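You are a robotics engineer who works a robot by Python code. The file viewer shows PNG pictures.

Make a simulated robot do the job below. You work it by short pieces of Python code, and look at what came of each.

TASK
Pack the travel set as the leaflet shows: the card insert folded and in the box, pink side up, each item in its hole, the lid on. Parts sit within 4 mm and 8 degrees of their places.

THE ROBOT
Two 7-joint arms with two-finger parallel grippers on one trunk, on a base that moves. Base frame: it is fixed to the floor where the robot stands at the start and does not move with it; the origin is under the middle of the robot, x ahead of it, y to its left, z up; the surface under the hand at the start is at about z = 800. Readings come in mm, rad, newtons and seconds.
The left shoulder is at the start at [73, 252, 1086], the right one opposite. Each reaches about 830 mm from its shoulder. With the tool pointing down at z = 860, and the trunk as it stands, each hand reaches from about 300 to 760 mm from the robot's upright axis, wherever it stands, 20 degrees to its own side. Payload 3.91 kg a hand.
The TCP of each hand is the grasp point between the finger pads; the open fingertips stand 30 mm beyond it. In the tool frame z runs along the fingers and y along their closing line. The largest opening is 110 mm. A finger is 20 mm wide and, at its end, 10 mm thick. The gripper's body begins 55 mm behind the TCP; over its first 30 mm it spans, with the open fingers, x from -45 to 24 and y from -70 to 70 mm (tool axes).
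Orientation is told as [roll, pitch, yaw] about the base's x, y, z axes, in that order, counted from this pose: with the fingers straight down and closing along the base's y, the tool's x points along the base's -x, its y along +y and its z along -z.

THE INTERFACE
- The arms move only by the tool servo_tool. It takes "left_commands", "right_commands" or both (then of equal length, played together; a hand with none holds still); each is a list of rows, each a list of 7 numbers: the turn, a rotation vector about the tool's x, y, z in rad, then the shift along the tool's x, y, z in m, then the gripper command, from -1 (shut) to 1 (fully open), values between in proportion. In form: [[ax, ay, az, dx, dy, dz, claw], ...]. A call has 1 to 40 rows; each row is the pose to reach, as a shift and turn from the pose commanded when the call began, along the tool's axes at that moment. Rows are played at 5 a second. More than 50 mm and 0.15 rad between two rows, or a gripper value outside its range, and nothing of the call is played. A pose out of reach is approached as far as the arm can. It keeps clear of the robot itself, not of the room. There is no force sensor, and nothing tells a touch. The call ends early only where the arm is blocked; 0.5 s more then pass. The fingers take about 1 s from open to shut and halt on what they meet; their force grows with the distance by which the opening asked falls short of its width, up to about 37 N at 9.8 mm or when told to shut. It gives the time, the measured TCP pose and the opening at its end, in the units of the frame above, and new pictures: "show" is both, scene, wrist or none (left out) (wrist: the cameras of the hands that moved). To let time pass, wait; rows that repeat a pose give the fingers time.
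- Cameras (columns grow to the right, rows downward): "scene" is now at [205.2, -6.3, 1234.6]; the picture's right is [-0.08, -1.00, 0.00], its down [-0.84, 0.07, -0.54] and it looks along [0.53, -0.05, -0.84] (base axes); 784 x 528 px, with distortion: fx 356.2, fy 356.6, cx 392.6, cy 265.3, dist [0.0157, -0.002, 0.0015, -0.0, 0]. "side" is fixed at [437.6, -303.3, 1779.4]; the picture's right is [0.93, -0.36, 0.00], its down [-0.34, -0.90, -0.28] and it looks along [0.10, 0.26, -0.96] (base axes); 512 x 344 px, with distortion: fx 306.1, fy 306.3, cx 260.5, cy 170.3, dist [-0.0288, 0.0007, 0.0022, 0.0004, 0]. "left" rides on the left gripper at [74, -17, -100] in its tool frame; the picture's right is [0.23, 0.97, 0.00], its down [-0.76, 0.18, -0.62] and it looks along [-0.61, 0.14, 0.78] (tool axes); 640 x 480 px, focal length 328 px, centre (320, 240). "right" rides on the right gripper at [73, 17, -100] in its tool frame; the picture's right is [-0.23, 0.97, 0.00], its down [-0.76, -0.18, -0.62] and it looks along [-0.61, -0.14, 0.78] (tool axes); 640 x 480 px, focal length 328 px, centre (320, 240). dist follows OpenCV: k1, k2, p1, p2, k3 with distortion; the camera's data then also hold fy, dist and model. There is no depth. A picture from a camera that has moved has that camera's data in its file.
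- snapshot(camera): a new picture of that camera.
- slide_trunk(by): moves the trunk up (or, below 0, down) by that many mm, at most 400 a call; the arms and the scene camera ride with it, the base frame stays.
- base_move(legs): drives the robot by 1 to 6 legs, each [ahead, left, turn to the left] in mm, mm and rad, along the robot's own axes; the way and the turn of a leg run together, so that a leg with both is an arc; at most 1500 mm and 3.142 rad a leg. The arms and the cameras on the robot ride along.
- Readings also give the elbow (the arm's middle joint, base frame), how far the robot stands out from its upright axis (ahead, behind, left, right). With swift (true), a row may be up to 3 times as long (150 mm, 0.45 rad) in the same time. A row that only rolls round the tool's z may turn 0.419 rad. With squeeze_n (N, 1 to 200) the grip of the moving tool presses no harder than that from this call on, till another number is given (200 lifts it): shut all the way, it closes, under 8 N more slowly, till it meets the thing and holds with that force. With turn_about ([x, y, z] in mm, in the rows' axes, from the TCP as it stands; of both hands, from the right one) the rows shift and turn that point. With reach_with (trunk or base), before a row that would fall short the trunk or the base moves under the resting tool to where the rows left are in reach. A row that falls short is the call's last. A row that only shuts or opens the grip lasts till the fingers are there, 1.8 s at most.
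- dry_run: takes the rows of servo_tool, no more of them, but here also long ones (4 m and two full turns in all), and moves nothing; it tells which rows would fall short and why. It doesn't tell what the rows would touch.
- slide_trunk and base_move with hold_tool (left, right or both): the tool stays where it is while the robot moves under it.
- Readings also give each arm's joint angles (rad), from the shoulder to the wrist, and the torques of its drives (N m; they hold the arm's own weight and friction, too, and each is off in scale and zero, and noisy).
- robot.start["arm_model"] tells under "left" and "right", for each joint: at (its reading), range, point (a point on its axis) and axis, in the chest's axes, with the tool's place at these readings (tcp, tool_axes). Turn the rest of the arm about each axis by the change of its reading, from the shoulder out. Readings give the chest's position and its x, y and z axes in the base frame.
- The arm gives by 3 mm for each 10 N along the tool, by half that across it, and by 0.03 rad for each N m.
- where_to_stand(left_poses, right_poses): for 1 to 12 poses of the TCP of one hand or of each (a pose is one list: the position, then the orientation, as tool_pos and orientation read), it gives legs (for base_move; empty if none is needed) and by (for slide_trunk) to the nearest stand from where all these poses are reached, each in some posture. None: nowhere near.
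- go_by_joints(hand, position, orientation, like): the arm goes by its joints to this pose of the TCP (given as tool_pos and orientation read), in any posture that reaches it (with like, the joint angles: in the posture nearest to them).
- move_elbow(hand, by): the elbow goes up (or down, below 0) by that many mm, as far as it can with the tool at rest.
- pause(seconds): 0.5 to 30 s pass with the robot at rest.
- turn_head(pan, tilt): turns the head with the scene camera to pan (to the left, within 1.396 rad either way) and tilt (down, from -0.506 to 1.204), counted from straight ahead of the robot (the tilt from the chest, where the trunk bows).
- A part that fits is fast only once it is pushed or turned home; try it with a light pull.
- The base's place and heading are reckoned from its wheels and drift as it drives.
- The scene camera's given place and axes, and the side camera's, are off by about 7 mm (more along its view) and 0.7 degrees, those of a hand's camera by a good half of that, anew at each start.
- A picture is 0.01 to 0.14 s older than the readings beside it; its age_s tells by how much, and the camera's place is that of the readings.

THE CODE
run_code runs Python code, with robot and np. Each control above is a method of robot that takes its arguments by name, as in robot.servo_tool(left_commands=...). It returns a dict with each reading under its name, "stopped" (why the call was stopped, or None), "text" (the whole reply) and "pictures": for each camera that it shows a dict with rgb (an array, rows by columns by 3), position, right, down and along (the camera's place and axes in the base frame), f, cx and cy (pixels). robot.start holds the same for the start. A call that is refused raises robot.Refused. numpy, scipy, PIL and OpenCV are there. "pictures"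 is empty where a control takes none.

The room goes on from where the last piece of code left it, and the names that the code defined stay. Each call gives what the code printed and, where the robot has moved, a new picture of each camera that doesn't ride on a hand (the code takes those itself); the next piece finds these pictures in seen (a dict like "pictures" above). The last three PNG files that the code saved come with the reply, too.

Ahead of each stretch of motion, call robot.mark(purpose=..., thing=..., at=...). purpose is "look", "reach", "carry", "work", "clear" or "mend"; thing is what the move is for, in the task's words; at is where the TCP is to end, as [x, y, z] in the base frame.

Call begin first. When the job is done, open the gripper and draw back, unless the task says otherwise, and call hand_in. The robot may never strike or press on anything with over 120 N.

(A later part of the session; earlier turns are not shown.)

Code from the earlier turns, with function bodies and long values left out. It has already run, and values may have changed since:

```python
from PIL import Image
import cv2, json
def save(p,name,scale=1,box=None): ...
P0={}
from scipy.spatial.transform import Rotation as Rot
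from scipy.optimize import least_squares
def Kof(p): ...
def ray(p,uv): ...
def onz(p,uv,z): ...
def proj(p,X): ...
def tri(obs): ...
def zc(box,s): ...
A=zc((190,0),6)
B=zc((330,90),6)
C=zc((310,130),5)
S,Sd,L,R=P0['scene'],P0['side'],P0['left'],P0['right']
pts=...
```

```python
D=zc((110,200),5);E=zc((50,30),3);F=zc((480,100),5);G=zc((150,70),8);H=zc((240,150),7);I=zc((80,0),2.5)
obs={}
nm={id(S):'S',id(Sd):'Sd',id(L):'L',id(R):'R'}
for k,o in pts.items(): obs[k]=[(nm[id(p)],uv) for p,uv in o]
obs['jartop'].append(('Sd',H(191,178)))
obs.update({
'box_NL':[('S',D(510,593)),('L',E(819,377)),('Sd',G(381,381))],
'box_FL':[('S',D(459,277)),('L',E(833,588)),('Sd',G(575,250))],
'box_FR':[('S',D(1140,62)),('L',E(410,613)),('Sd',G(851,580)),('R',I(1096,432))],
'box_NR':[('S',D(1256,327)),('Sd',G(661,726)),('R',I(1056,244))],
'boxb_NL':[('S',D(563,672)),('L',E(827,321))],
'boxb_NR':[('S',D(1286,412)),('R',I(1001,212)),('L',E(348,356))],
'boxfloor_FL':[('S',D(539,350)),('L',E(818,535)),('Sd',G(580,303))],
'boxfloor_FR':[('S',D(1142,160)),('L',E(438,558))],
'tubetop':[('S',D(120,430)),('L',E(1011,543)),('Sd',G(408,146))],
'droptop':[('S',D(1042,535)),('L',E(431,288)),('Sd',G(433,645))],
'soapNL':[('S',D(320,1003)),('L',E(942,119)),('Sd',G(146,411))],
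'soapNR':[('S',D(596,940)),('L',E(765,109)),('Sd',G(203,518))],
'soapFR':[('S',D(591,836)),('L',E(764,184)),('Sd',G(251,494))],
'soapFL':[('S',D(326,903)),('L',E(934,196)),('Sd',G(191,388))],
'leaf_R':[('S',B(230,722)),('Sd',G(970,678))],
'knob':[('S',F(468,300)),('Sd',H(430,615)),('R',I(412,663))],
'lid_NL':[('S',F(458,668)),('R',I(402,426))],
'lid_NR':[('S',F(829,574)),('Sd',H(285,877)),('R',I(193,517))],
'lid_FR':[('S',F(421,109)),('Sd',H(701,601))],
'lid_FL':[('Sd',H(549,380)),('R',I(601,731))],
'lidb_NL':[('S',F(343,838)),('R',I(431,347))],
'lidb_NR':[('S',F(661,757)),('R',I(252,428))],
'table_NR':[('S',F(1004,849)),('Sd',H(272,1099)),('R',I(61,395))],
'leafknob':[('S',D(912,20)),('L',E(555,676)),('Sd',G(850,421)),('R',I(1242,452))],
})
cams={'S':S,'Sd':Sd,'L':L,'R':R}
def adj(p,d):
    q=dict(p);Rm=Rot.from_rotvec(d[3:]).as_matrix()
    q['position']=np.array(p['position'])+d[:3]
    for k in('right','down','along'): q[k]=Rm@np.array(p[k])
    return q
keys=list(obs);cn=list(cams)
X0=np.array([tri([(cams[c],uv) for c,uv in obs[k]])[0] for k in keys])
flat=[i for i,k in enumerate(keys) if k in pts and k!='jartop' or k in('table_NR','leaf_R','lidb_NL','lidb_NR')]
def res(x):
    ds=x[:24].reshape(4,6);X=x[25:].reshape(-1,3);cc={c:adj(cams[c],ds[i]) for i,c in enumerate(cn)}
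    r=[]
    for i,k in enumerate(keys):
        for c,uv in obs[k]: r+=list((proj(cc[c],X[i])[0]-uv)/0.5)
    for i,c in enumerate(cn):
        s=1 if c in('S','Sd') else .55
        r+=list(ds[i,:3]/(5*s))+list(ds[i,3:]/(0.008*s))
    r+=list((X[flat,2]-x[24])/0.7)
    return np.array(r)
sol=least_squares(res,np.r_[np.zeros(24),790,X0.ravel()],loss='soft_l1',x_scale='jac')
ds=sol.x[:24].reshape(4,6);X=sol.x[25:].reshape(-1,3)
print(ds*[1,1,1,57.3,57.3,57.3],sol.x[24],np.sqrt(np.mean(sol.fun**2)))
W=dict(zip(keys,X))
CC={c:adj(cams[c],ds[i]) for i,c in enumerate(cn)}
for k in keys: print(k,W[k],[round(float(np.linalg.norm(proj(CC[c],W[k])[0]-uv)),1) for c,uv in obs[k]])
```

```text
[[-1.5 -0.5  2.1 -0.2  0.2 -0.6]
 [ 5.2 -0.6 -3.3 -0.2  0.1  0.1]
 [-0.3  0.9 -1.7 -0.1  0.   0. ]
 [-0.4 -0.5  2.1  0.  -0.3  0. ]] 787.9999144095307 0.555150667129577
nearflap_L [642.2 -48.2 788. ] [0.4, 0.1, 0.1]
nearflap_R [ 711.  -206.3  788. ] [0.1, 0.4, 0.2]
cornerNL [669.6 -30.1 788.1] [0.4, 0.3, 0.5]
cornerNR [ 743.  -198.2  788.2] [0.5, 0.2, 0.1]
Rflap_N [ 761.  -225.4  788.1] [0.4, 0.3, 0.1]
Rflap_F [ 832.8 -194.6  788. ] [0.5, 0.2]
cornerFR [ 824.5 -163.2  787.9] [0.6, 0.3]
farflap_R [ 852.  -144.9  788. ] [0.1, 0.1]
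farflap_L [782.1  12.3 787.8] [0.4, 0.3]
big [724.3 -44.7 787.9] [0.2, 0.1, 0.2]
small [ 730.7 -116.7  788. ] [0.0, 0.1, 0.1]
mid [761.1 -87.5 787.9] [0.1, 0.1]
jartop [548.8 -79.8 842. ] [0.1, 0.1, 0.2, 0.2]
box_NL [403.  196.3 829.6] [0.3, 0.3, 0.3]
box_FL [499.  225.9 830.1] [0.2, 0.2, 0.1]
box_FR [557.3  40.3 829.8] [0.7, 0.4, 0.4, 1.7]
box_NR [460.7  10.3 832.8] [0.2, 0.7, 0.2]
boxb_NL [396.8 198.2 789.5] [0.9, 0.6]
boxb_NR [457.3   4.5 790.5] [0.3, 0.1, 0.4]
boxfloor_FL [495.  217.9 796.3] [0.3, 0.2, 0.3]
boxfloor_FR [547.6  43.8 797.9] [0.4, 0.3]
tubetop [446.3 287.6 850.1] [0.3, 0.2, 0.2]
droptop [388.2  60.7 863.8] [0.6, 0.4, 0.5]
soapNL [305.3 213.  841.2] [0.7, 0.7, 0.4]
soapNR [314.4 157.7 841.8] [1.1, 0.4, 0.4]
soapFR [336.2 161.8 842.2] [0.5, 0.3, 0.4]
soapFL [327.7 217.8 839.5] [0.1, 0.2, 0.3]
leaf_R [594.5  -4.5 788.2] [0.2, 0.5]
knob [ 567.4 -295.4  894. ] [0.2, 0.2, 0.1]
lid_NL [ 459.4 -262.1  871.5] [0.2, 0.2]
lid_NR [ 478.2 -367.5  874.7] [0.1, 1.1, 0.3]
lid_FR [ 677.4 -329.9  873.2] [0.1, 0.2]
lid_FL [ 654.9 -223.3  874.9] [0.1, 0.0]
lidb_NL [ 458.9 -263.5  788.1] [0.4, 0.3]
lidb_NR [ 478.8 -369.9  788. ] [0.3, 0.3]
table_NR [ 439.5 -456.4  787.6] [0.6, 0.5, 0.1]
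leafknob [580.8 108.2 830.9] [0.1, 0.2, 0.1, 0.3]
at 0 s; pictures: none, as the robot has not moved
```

```python
def ortho(p,z,x0,x1,y0,y1,s,name=None,grid=50):
    # image: up=+x, left=+y
    xs=np.arange(x1,x0,-1/s);ys=np.arange(y1,y0,-1/s)
    XX,YY=np.meshgrid(xs,ys,indexing='ij')
    Pn=np.stack([XX,YY,np.full_like(XX,z)],-1).reshape(-1,3)-np.array(p['position'])
    c=np.c_[Pn@np.array(p['right']),Pn@np.array(p['down']),Pn@np.array(p['along'])]
    x=c[:,0]/c[:,2];y=c[:,1]/c[:,2];k=np.array(p.get('dist',np.zeros(5)));r2=x*x+y*y
    rad=1+k[0]*r2+k[1]*r2**2
    xd=x*rad+2*k[2]*x*y+k[3]*(r2+2*x*x);yd=y*rad+k[2]*(r2+2*y*y)+2*k[3]*x*y
    u=(p['f']*xd+p['cx']);v=(p.get('fy',p['f'])*yd+p['cy']);u[c[:,2]<=0]=-9
    im=cv2.remap(np.ascontiguousarray(p['rgb']),u.reshape(XX.shape).astype('f4'),v.reshape(XX.shape).astype('f4'),cv2.INTER_CUBIC)
    if grid:
        ov=im.copy()
        for gx in range(int(np.ceil(x0/grid))*grid,int(x1),grid):
            r=int(round((x1-gx)*s));cv2.line(ov,(0,r),(im.shape[1],r),(255,255,0),1);cv2.putText(im,str(gx),(2,r-2),0,.45,(255,255,0),1);cv2.putText(ov,str(gx),(2,r-2),0,.45,(255,255,0),1)
        for gy in range(int(np.ceil(y0/grid))*grid,int(y1),grid):
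            r=int(round((y1-gy)*s));cv2.line(ov,(r,0),(r,im.shape[0]),(255,255,0),1);cv2.putText(im,str(gy),(r+2,12),0,.45,(255,255,0),1);cv2.putText(ov,str(gy),(r+2,12),0,.45,(255,255,0),1)
        im=cv2.addWeighted(im,.65,ov,.35,0)
    if name: Image.fromarray(im).save(name)
    return im
ortho(CC['Sd'],788,150,1000,-550,650,1.1,'a.png');ortho(CC['S'],788,150,1000,-550,650,1.1,'b.png');ortho(CC['Sd'],788,600,900,-270,70,4,'c.png',20)
for a,b in [('box_NL','box_NR'),('box_FL','box_FR'),('box_NL','box_FL'),('box_NR','box_FR'),('cornerNL','cornerNR'),('cornerNR','cornerFR'),('nearflap_L','nearflap_R'),('nearflap_R','farflap_R'),('Rflap_N','Rflap_F'),('lid_NL','lid_NR'),('lid_NL','lid_FL'),('lid_NR','lid_FR'),('boxb_NL','boxb_NR')]:
    d=W[b]-W[a];print(a,b,round(np.linalg.norm(d[:2]),1),round(np.degrees(np.arctan2(d[1],d[0])),1))
```

```text
box_NL box_NR 194.7 -72.8
box_FL box_FR 194.5 -72.5
box_NL box_FL 100.4 17.1
box_NR box_FR 101.2 17.2
cornerNL cornerNR 183.5 -66.4
cornerNR cornerFR 88.8 23.3
nearflap_L nearflap_R 172.5 -66.5
nearflap_R farflap_R 153.8 23.5
Rflap_N Rflap_F 78.1 23.2
lid_NL lid_NR 107.0 -79.9
lid_NL lid_FL 199.3 11.2
lid_NR lid_FR 202.7 10.7
boxb_NL boxb_NR 202.9 -72.6
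at 0 s; pictures: a.png, b.png, c.png
```

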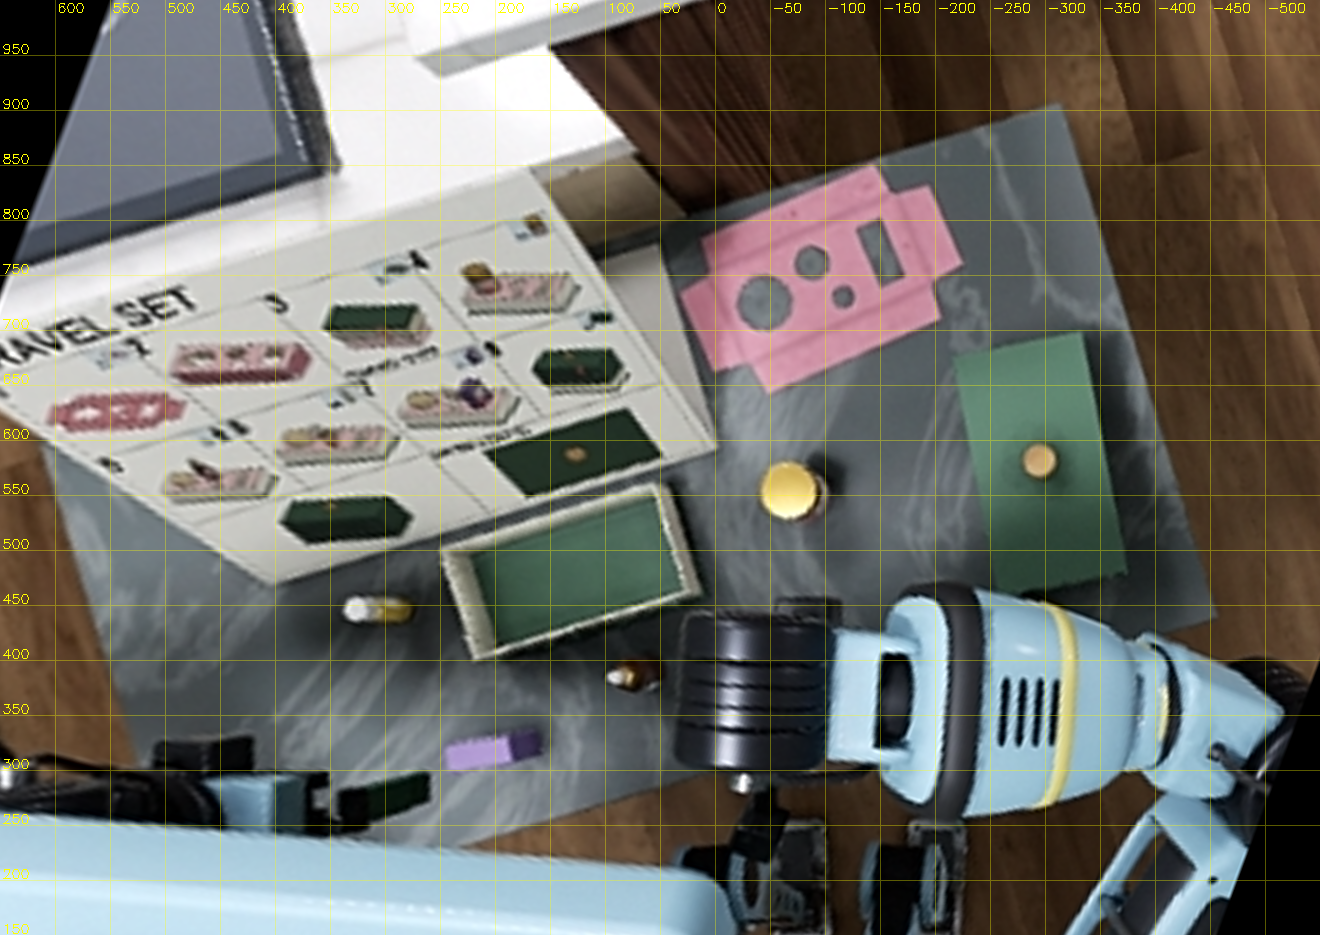

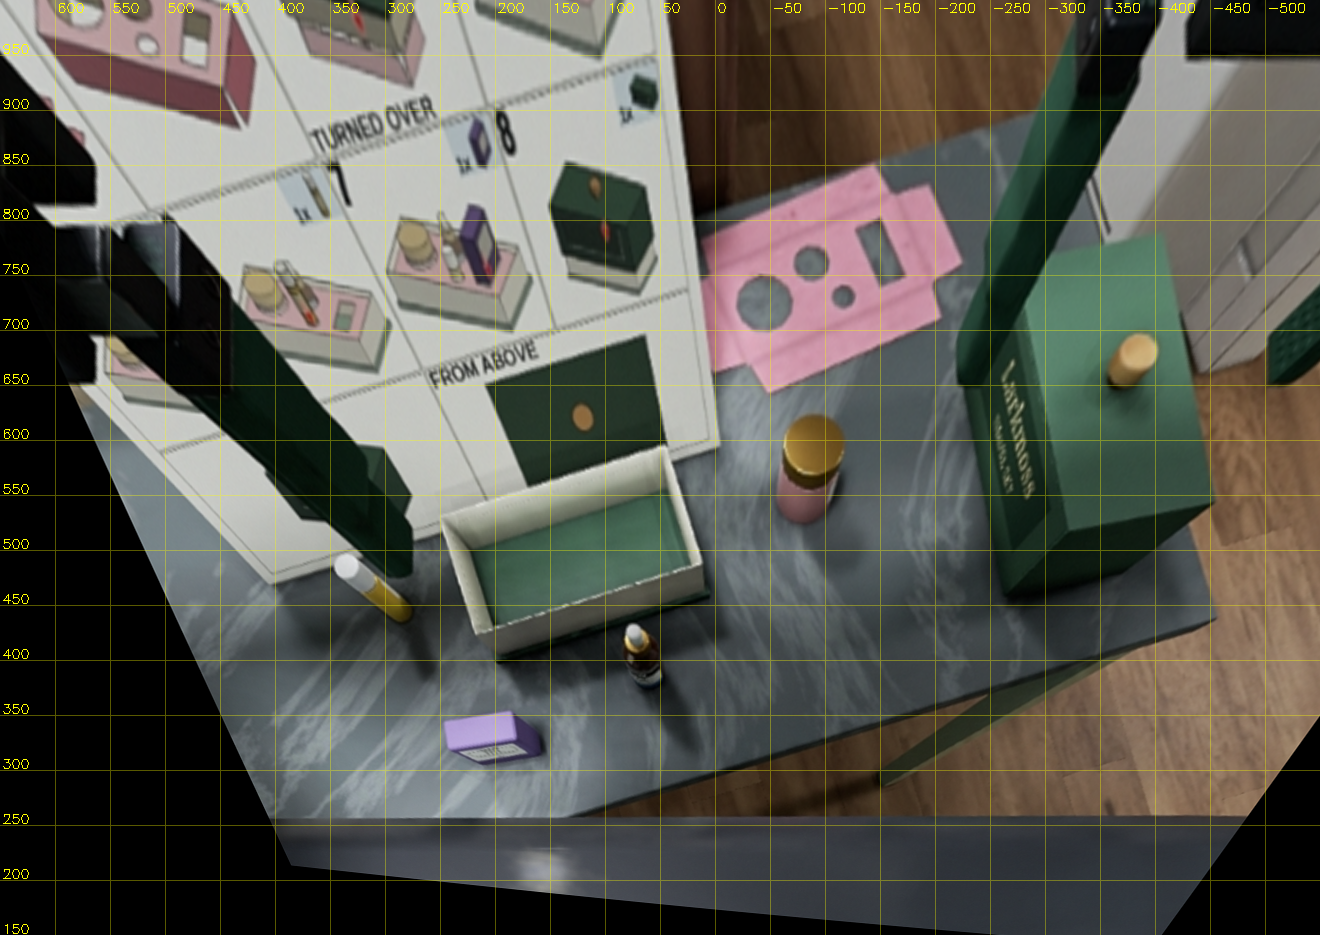

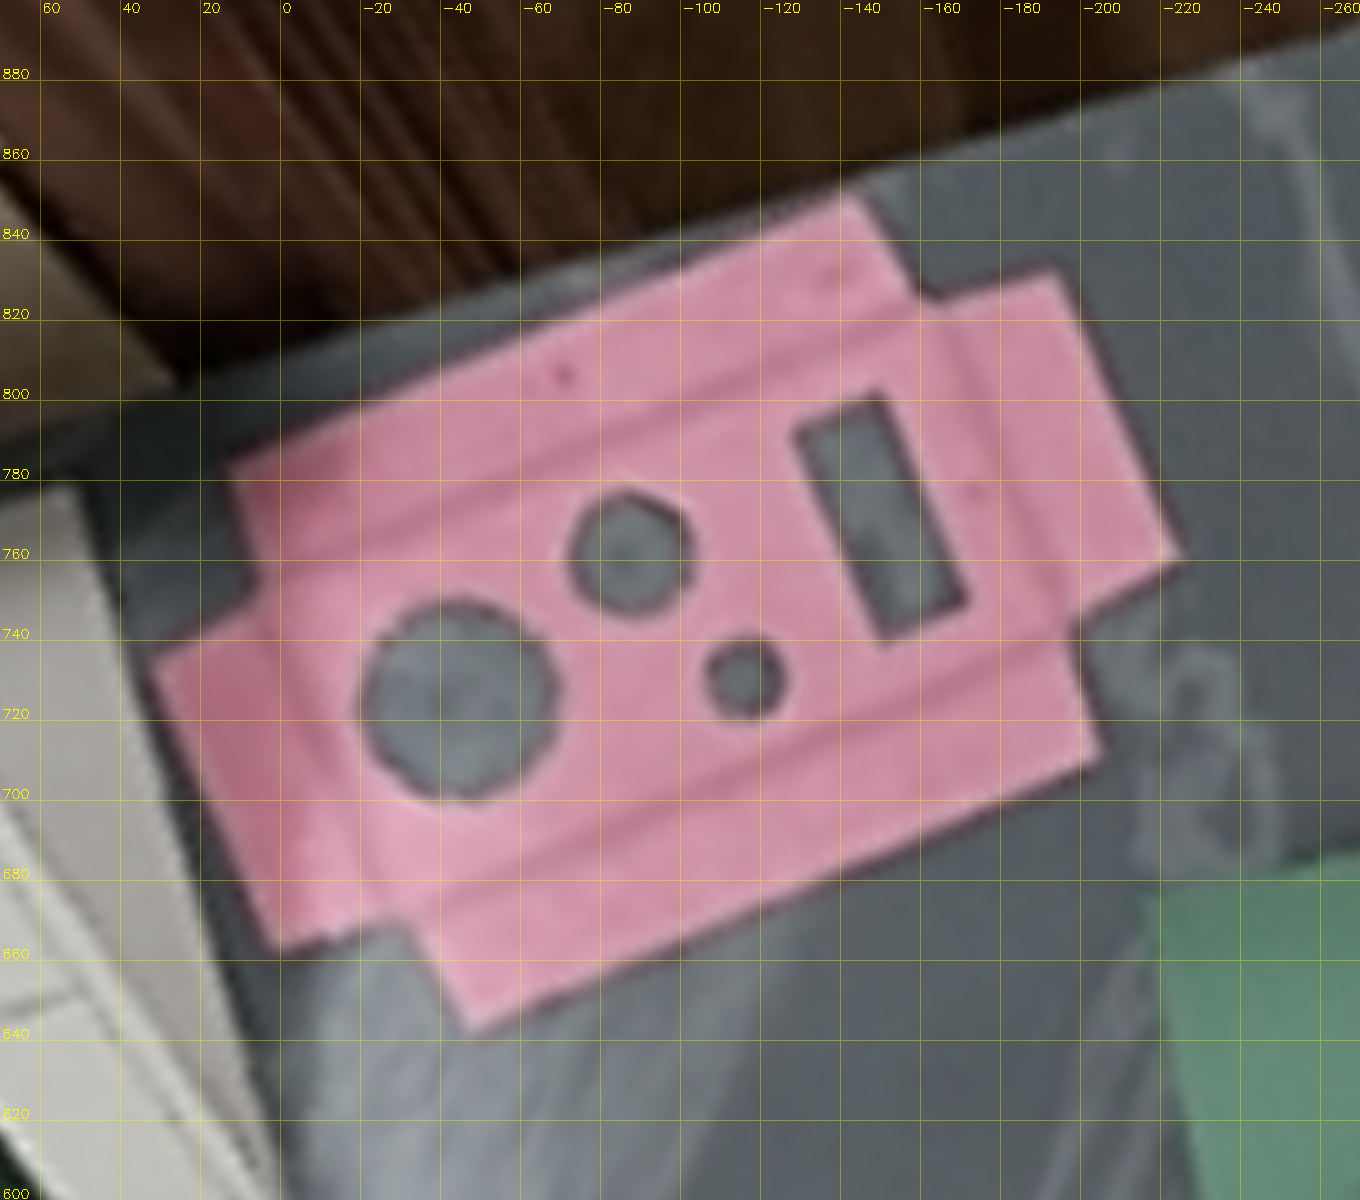

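```python
R0=np.diag([-1.,1,-1])
def Rof(rpy): return Rot.from_euler('xyz',rpy).as_matrix()@R0
def rpyof(Rm): return Rot.from_matrix(Rm@R0).as_euler('xyz')
def Rd(yaw,pitch=0,roll=0): return Rof(np.radians([roll,pitch,yaw]))
def Rax(z,x):
    z=np.array(z,float);z/=np.linalg.norm(z);x=np.array(x,float);x-=z*(x@z);x/=np.linalg.norm(x)
    return np.c_[x,np.cross(z,x),z]
last=robot.start
def meas(h,r=None):
    r=r or last; return np.array(r[h+'_tool_pos'],float),Rof(r[h+'_orientation'])
cmd={h:list(meas(h))+[110.] for h in('left','right')}
def claw(w): return float(np.clip(w/55-1,-1,1))
def row(h,p,Rm,w):
    pc,Rc,_=cmd[h]
    return [float(a) for a in Rot.from_matrix(Rc.T@Rm).as_rotvec()]+[float(a) for a in Rc.T@(np.array(p,float)-pc)/1000]+[claw(w)]
def dry(h,poses):
    r=robot.dry_run(**{h+'_commands':[row(h,p,Rm,110) for p,Rm in poses]});print(r['text']);return r
r=dry('right',[([749.6,-102.5,950],Rd(23.5)),([749.6,-102.5,818],Rd(23.5))])
r=robot.where_to_stand(right_poses=[[749.6,-102.5,900,0,0,.41],[749.6,-102.5,815,0,0,.41],[480,118,850,0,0,.3],[567,-295,900,0,0,0]]);print(r)
```

```text
right hand would fall short: row 1, 2 (row 1: joint 7 at its end (1 is at the shoulder); short by 67.0 mm and 0.07 rad; no clear posture reaches the last pose from here; it does with the base 100.0 mm ahead and 0.0 to the left and the trunk moved by -150.0; with reach_with the robot looks for a place from which the rows are in reach)
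{'stopped': None, 'text': 'legs: [[150.0, 0.0, 0.0], [0.0, 0.0, 0.262]]\nby: 0.0', 'legs': [[150.0, 0.0, 0.0], [0.0, 0.0, 0.262]], 'by': 0.0, 'pictures': {}}
at 0 s; pictures: scene, side
```

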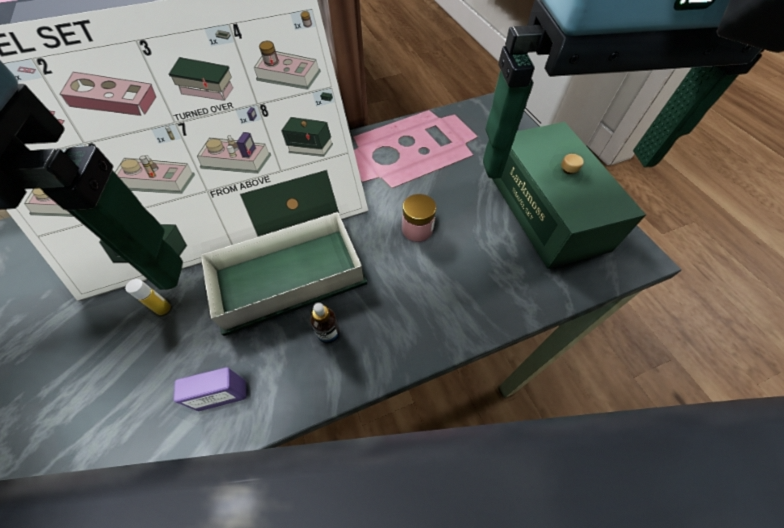

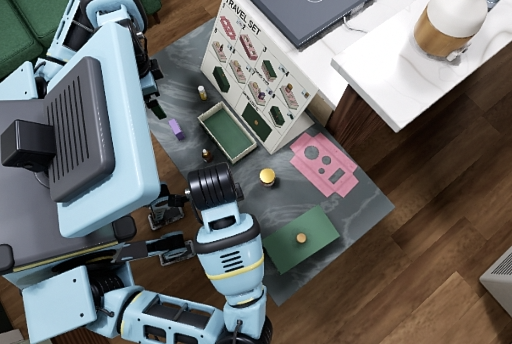

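```python
AM=robot.start['arm_model']
def fk(h,q,chest):
    m=AM[h];Rm=np.eye(3);t=np.zeros(3);pts=[];axs=[]
    for i in range(7):
        a=np.array(m['axis'][i]);a=a/np.linalg.norm(a);p=np.array(m['point'][i])
        pts.append(Rm@p+t);axs.append(Rm@a)
        Ri=Rot.from_rotvec(a*(q[i]-m['at'][i])).as_matrix()
        t=Rm@(p-Ri@p)+t;Rm=Rm@Ri
    cp,cR=chest
    return cp+cR@(Rm@np.array(m['tcp'])+t),cR@Rm@np.array(m['tool_axes']).T,[cp+cR@p for p in pts],[cR@a for a in axs]
def chest_of(r): return np.array(r['chest position'],float),np.array(r['chest axes'],float).T
def ik(h,p,Rm,chest,q0,margin=0.03,wreg=0.02):
    rg=np.array(AM[h]['range']);lo=rg[:,0]+margin;hi=rg[:,1]-margin;q0=np.clip(q0,lo+1e-4,hi-1e-4)
    def f(q):
        a,b,_,_=fk(h,q,chest)
        return np.r_[(a-p)/10,Rot.from_matrix(Rm@b.T).as_rotvec()*30,wreg*(q-q0)]
    def J(q):
        a,b,P,Ax=fk(h,q,chest)
        return np.vstack([np.array([np.cross(Ax[i],a-P[i]) for i in range(7)]).T/10,-np.array(Ax).T*30,wreg*np.eye(7)])
    s=least_squares(f,q0,J,bounds=(lo,hi),max_nfev=60)
    return s.x,np.linalg.norm(s.fun[:3])*10,np.linalg.norm(s.fun[3:6])/30
ch0=chest_of(last)
for h in('left','right'):
    a,b,P,_=fk(h,last[h+'_joint angles'],ch0);print(a,rpyof(b)*57.3,np.array(P))
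im=np.array(Image.fromarray(Sd['rgb']).resize((1536,1032),Image.LANCZOS))
for X_,n in[(S['position'],'cam'),(ch0[0],'chest'),([73,-252,1086],'rsh'),([73,252,1086],'lsh'),([0,0,0],'o'),([0,0,788],'o788'),(last['right_elbow'],'re'),(last['left_elbow'],'le')]:
    u=proj(CC['Sd'],X_)[0]*3;cv2.circle(im,tuple(u.astype(int)),5,(255,0,0),-1);cv2.putText(im,n,tuple(u.astype(int)+6),0,.7,(255,0,0),2)
Image.fromarray(im).save('a.png')
```

```text
[ 321.6  173.9 1089.1] [ 0.  0. -0.] [[  73.5  181.5 1086.3]
 [  73.5  251.5 1086.3]
 [ 138.   322.9 1113.1]
 [ 304.1  469.2 1191.5]
 [ 326.6  376.9 1230.7]
 [ 321.6  173.8 1279.1]
 [ 321.7  173.8 1224.1]]
[ 400.2 -163.6 1079.4] [-0.1  0.   0.1] [[  73.5 -182.5 1086.3]
 [  73.5 -252.5 1086.3]
 [ 152.3 -313.2 1094.6]
 [ 350.7 -433.9 1129.7]
 [ 385.5 -351.8 1180.8]
 [ 400.2 -163.2 1269.5]
 [ 400.3 -163.3 1214.5]]
at 0 s; pictures: a.png
```

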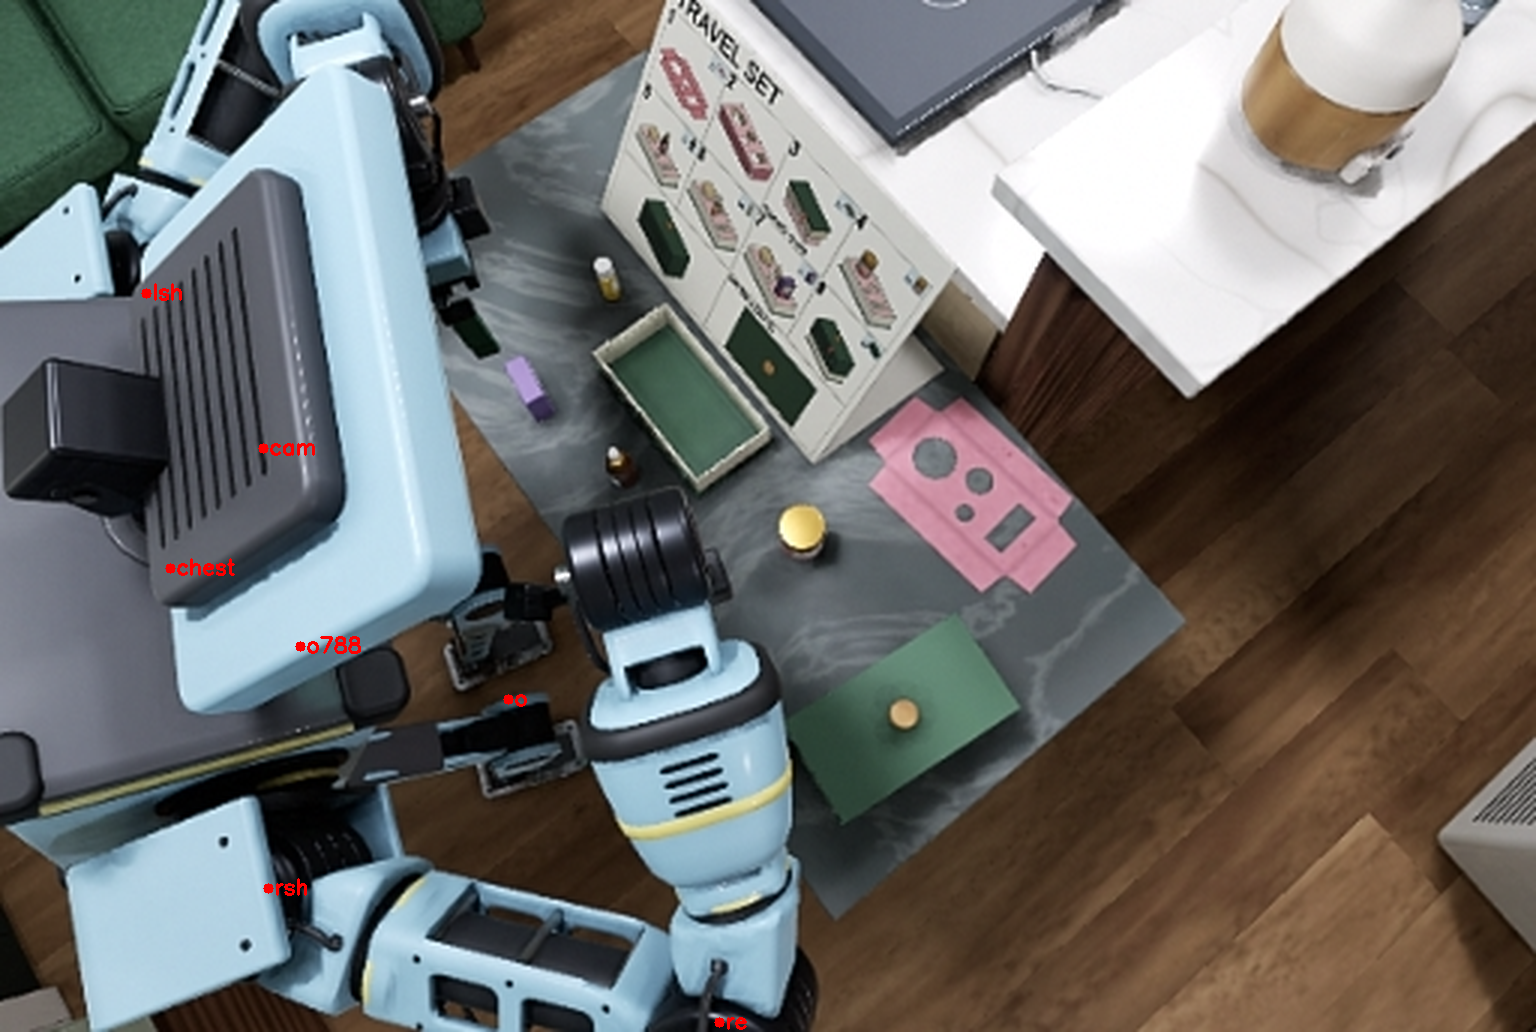

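```python
def Rz(d): return Rot.from_euler('z',d,degrees=True).as_matrix()
def virt(p,Rm,st):
    # pose as it would be seen if base were at st=(x,y,deg), expressed for present base
    b=last['robot x, y, heading'];T=Rz(np.degrees(b[2])-st[2])
    return T@(np.array(p,float)-[st[0],st[1],0])+[b[0],b[1],0],T@Rm
np.set_printoptions(precision=2)
for st in [(50,0,17),(80,0,17),(110,0,17)]:
    print('==',st)
    ps=[virt(p,Rm,st) for p,Rm in [([620,-130,1020],Rd(15)),([749.6,-102.5,920],Rd(23.5)),([749.6,-102.5,815],Rd(23.5)),([749.6,-102.5,900],Rd(23.5)),([560,-30,900],Rd(20)),([480,118,880],Rd(17)),([480,118,840],Rd(17))]]
    dry('right',ps)
    q=np.array(last['right_joint angles'])
    for p,Rm in ps:
        q,e,a=ik('right',p,Rm,ch0,q);print(q,round(e,1),round(a,3))
```

```text
== (50, 0, 17)
every row is in reach
[ 2.11  0.88 -1.19  1.75 -1.5   1.94 -2.23] 0.0 0.0
[ 2.03  0.61 -1.34  1.13 -1.71  1.71 -2.76] 0.0 0.0
[ 1.87  0.6  -1.38  1.09 -1.77  1.53 -2.78] 0.0 0.0
[ 2.    0.61 -1.34  1.13 -1.72  1.68 -2.76] 0.0 0.0
[ 1.93  0.71 -1.34  1.92 -1.66  1.72 -2.01] 0.0 0.0
[ 1.98  0.28 -1.48  1.79 -1.68  1.65 -1.64] 0.0 0.0
[ 1.92  0.28 -1.53  1.78 -1.75  1.6  -1.65] 0.0 0.0
== (80, 0, 17)
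every row is in reach
[ 2.09  0.91 -1.16  1.87 -1.46  1.95 -2.14] 0.0 0.0
[ 2.    0.69 -1.31  1.31 -1.7   1.73 -2.65] 0.0 0.0
[ 1.84  0.67 -1.37  1.28 -1.78  1.55 -2.67] 0.0 0.0
[ 1.97  0.69 -1.32  1.32 -1.72  1.7  -2.65] 0.0 0.0
[ 1.91  0.72 -1.32  2.02 -1.65  1.74 -1.92] 0.0 0.0
[ 1.9   0.25 -1.41  1.87 -1.73  1.73 -1.55] 0.0 0.0
[ 1.85  0.26 -1.46  1.86 -1.8   1.68 -1.57] 0.0 0.0
== (110, 0, 17)
every row is in reach
[ 2.08  0.94 -1.14  1.98 -1.42  1.95 -2.04] 0.0 0.0
[ 1.98  0.75 -1.3   1.47 -1.69  1.75 -2.55] 0.0 0.0
[ 1.82  0.74 -1.36  1.44 -1.78  1.56 -2.57] 0.0 0.0
[ 1.95  0.75 -1.31  1.48 -1.7   1.71 -2.55] 0.0 0.0
[ 1.9   0.72 -1.32  2.12 -1.64  1.75 -1.82] 0.0 0.0
[ 1.89  0.23 -1.41  1.94 -1.73  1.75 -1.46] 0.0 0.0
[ 1.83  0.24 -1.47  1.93 -1.81  1.69 -1.48] 0.0 0.0
at 0 s; pictures: scene, side
```

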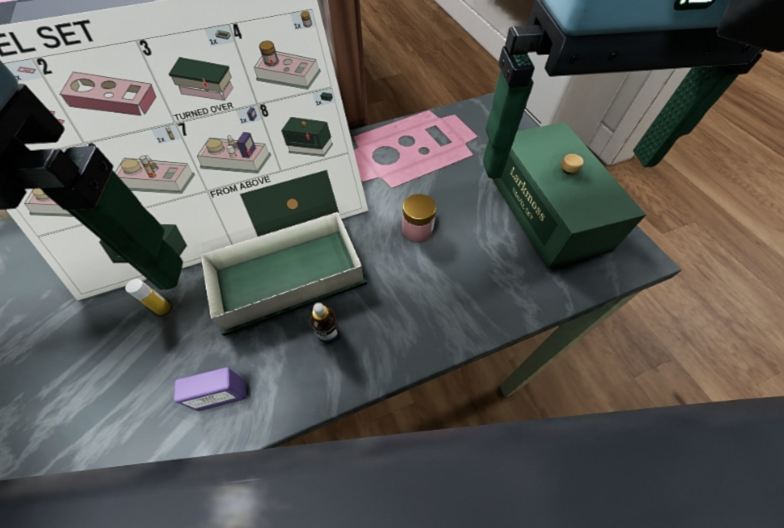

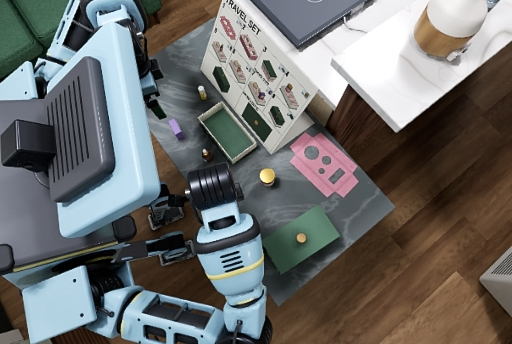

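```python
st=(45,0,17)
def TF(p,Rm): return Rz(st[2])@np.array(p,float)+[st[0],st[1],0],Rz(st[2])@Rm
def test(h,poses,q=None,d=True):
    ps=[virt(*TF(p,Rm),st) for p,Rm in poses]
    if d: dry(h,ps)
    q=np.array(last[h+'_joint angles']) if q is None else q
    pp,RR=meas(h)
    for p,Rm in ps:
        for s in np.linspace(0,1,6)[1:]:
            q,e,a=ik(h,pp+(p-pp)*s,Rot.from_rotvec(s*Rot.from_matrix(Rm@RR.T).as_rotvec()).as_matrix()@RR,ch0,q)
        pp,RR=p,Rm
        print(q,round(e,1),round(a,3),'elbow',fk(h,q,ch0)[2][3].round(0))
RL=Rax([0,-1,0],[0,0,-1])
test('left',[([400,120,1030],RL),([500,-40,1020],RL),([470,-40,970],RL),([290,-40,1020],RL),([320,-40,970],RL),([400,-20,1000],RL)])
print('items L');test('left',[([317,98,900],Rd(-90)),([317,98,845],Rd(-90)),([450,-72,900],Rd(0)),([450,-72,850],Rd(0))])
test('left',[([467,158,900],Rd(0)),([467,158,850],Rd(0)),([430,-35,860],Rd(0))])
print('R');test('right',[([450,-20,850],Rd(0)),([400,-60,1010],Rd(-90)),([400,-60,1010],Rd(0)),([458,-224,845],Rd(0)),([346,-42,860],Rd(0)),([413,-434,900],Rd(-96)),([450,-14,1000],Rd(0))])
```

```text
left hand would fall short: row 1, 4 (row 1: joint 4 at its end (1 is at the shoulder); short by 67.0 mm and 1.239 rad; another posture of the arm reaches the last pose; with reach_with the robot looks for a place from which the rows are in reach)
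[ 0.97  0.83 -0.34  2.22  2.19 -0.89 -0.87] 0.0 0.0 elbow [196. 490. 887.]
[ 1.34  0.37 -0.72  1.79  1.87 -0.82 -0.81] 0.0 0.0 elbow [317. 354. 881.]
[ 1.2   0.41 -0.75  1.87  1.85 -0.78 -0.88] 0.0 0.0 elbow [284. 364. 852.]
[ 1.74  0.74 -1.5   2.48  0.35 -0.16  0.91] 10.2 0.02 elbow [322. 454. 993.]
[ 1.7   0.76 -1.6   2.38 -0.4  -0.06  1.54] 0.0 0.0 elbow [314. 459. 982.]
[ 1.78  0.79 -1.49  2.18 -0.32  0.19  1.61] 0.0 0.0 elbow [ 316.  467. 1006.]
items L
every row is in reach
[ 2.05  0.56 -1.5   2.39  1.57 -1.63  0.26] 0.0 0.0 elbow [ 371.  403. 1071.]
[ 1.95  0.56 -1.61  2.38  1.38 -1.58  0.25] 0.0 0.0 elbow [ 367.  404. 1038.]
[ 2.02  0.03 -1.47  1.55  1.49 -1.67  1.51] 0.0 0.0 elbow [ 406.  233. 1062.]
[ 1.95  0.04 -1.53  1.54  1.41 -1.6   1.5 ] 0.0 0.0 elbow [ 403.  234. 1036.]
every row is in reach
[ 2.12  0.7  -1.58  1.96  1.58 -1.57  1.26] 0.0 0.0 elbow [ 348.  443. 1090.]
[ 2.04  0.69 -1.63  1.95  1.48 -1.49  1.26] 0.0 0.0 elbow [ 348.  441. 1066.]
[ 2.04  0.16 -1.61  1.73  1.5  -1.53  1.58] 0.0 0.0 elbow [ 406.  273. 1064.]
R
every row is in reach
[ 1.89  0.29 -1.46  1.78 -1.77  1.66 -1.68] 0.0 0.0 elbow [ 393. -320. 1018.]
[ 2.12  0.38 -1.23  1.99 -1.41  1.88  0.06] 0.0 0.0 elbow [ 392. -351. 1101.]
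[ 2.06  0.36 -1.16  1.99 -1.45  1.95 -1.5 ] 0.0 0.0 elbow [ 395. -344. 1082.]
[ 1.74  0.85 -1.28  2.01 -1.78  1.68 -2.03] 0.0 0.0 elbow [ 301. -484. 1008.]
[ 1.76  0.35 -1.36  2.18 -1.8   1.82 -1.38] 0.0 0.0 elbow [ 378. -340.  981.]
[ 1.68  1.43 -1.09  2.03 -1.6   1.65 -0.88] 0.0 0.0 elbow [ 147. -578. 1068.]
[ 2.07  0.22 -1.21  1.73 -1.56  1.93 -1.64] 0.0 0.0 elbow [ 405. -298. 1083.]
at 0 s; pictures: scene, side
```

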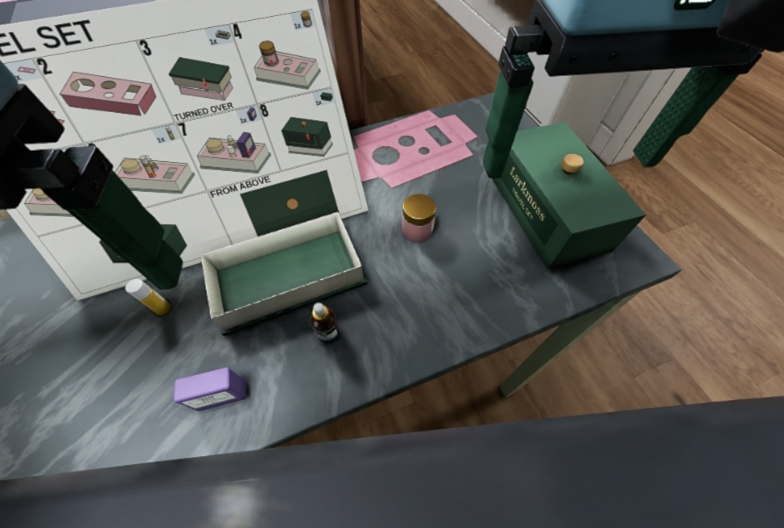

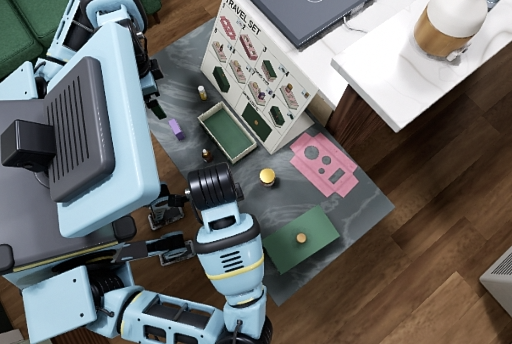

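```python
def show(r):
    print('t',r['t'],'stopped',r['stopped'])
    for h in('left','right'):
        print(h,r[h+'_tool_pos'],np.degrees(r[h+'_orientation']).round(2),r[h+'_width'],np.array(r[h+'_joint angles']))
    print('base',r['robot x, y, heading'],'chest',r['chest position'])
robot.mark(purpose='reach',thing='card insert',at=[470,-40,1080])
last=robot.base_move(legs=[[41,-6,0.294]])
show(last)
P1={c:robot.snapshot(camera=c)['pictures'][c] for c in['scene','left','right','side']}
save(P1['left'],'l.png',1.5);save(P1['right'],'r.png',1.5)
```

```text
t 1.7 stopped None
left [296.9, 260.3, 1088.3] [-0.11 -0.06 16.73] 110.1 [ 2.5   0.8  -1.27  2.28  2.17 -1.8   1.59]
right [469.0, -40.1, 1079.8] [ 0.   -0.06 16.73] 109.8 [ 2.21  0.65 -1.09  2.05 -1.22  2.01 -1.65]
base [36.0, -3.2, 0.295] chest [92.4, 16.2, 1096.1]
at 2 s; pictures: scene, side, l.png, r.png
```

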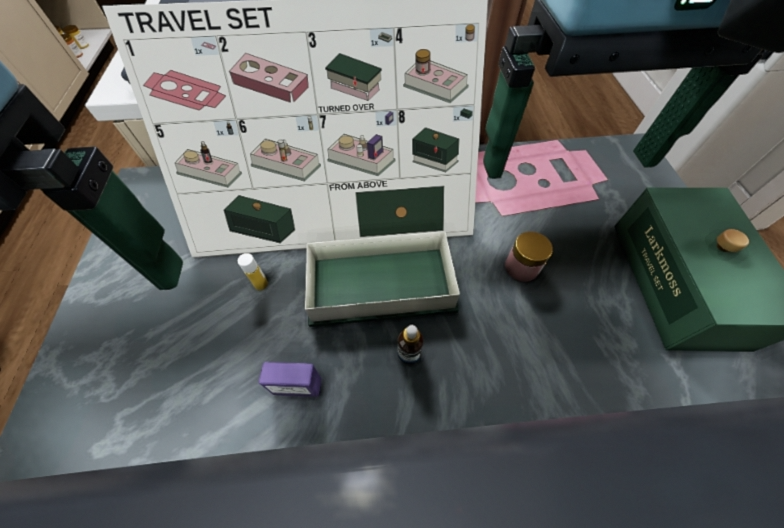

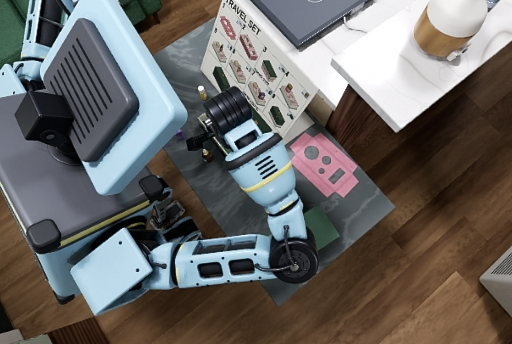

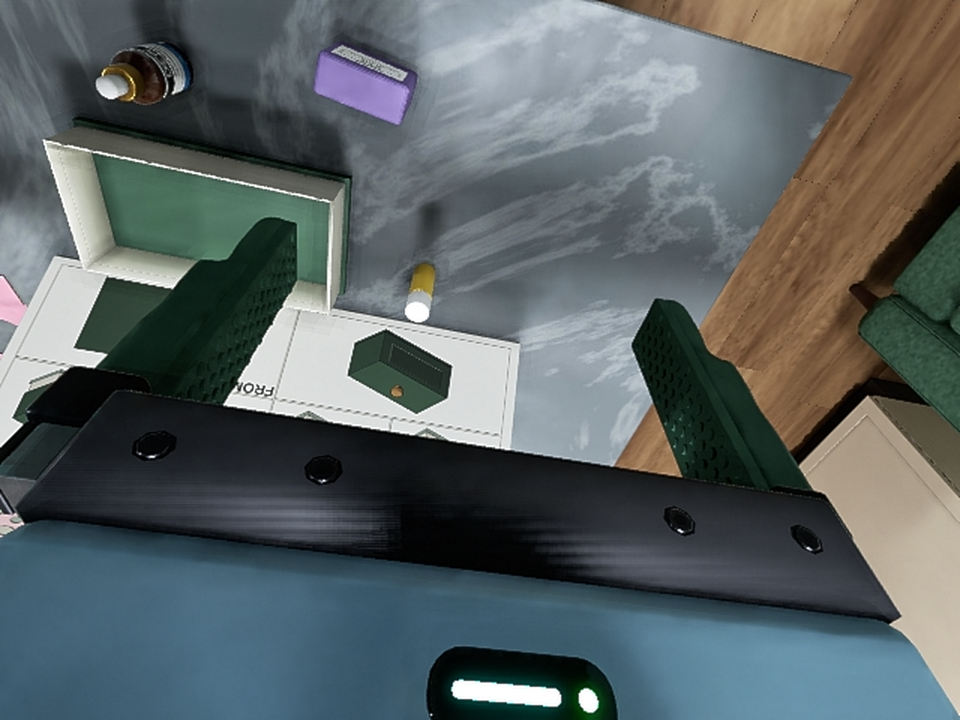

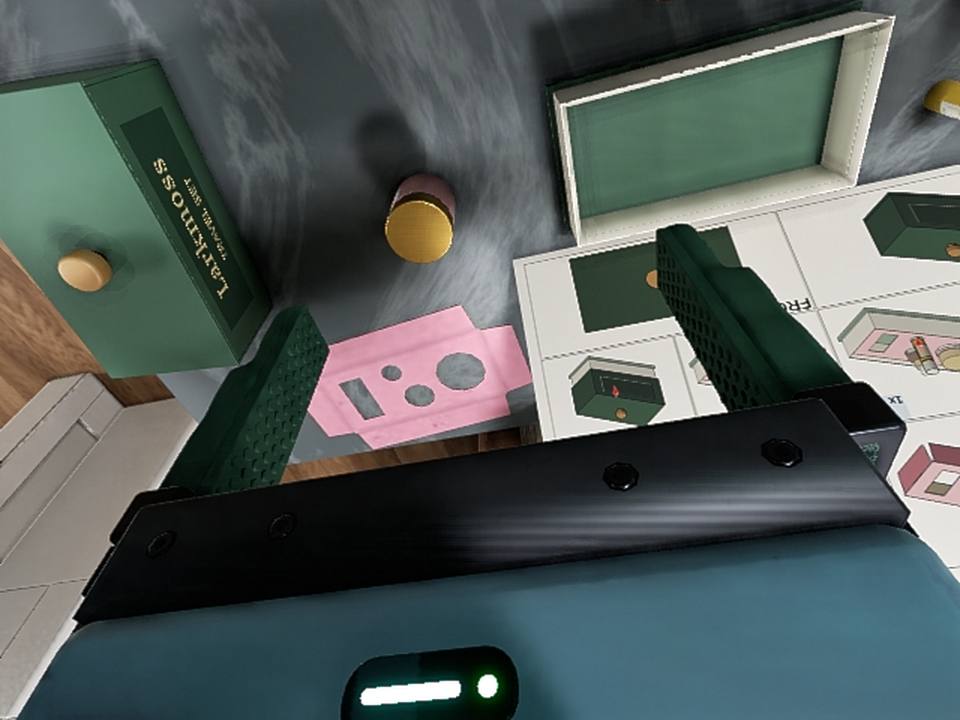

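```python
save(P1['scene'],'a.png',3.8,(110,0,490,250))
# camera corrections expressed in each camera's own frame (fixed mount errors)
def camR(p): return np.c_[p['right'],p['down'],p['along']]
corr={}
for c,n in[('S','scene'),('L','left'),('R','right'),('Sd','side')]:
    i=cn.index(c);Rc=camR(cams[c]);corr[n]=np.r_[Rc.T@ds[i,:3],Rc.T@ds[i,3:]]
def fix(p,n,cr=None):
    cr=corr[n] if cr is None else cr
    Rc=camR(p);return adj(p,np.r_[Rc@cr[:3],Rc@cr[3:]])
def overlay(p,Xs,name,s=2,box=None,lines=()):
    im=Image.fromarray(p['rgb']);box=box or (0,0,im.width,im.height);im=im.crop(box)
    im=np.array(im.resize((int(im.width*s),int(im.height*s)),Image.LANCZOS))
    f=lambda X:((proj(p,X)-box[:2]+.5)*s-.5)
    for X_ in Xs:
        u=f(X_)[0]
        if np.abs(u).max()<5000: cv2.drawMarker(im,tuple(np.round(u).astype(int)),(255,0,0),cv2.MARKER_CROSS,9,1)
    for l in lines:
        u=f(l)
        if np.abs(u).max()<20000: cv2.polylines(im,[np.round(u*16).astype(np.int32)],False,(0,255,255),1,cv2.LINE_AA,4)
    Image.fromarray(im).save(name)
overlay(fix(P1['right'],'right'),W.values(),'b.png',2.3,(0,0,640,330))
overlay(fix(P1['left'],'left'),W.values(),'c.png',3,(0,0,400,300))
```

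```text
at 2 s; pictures: a.png, b.png, c.png
```

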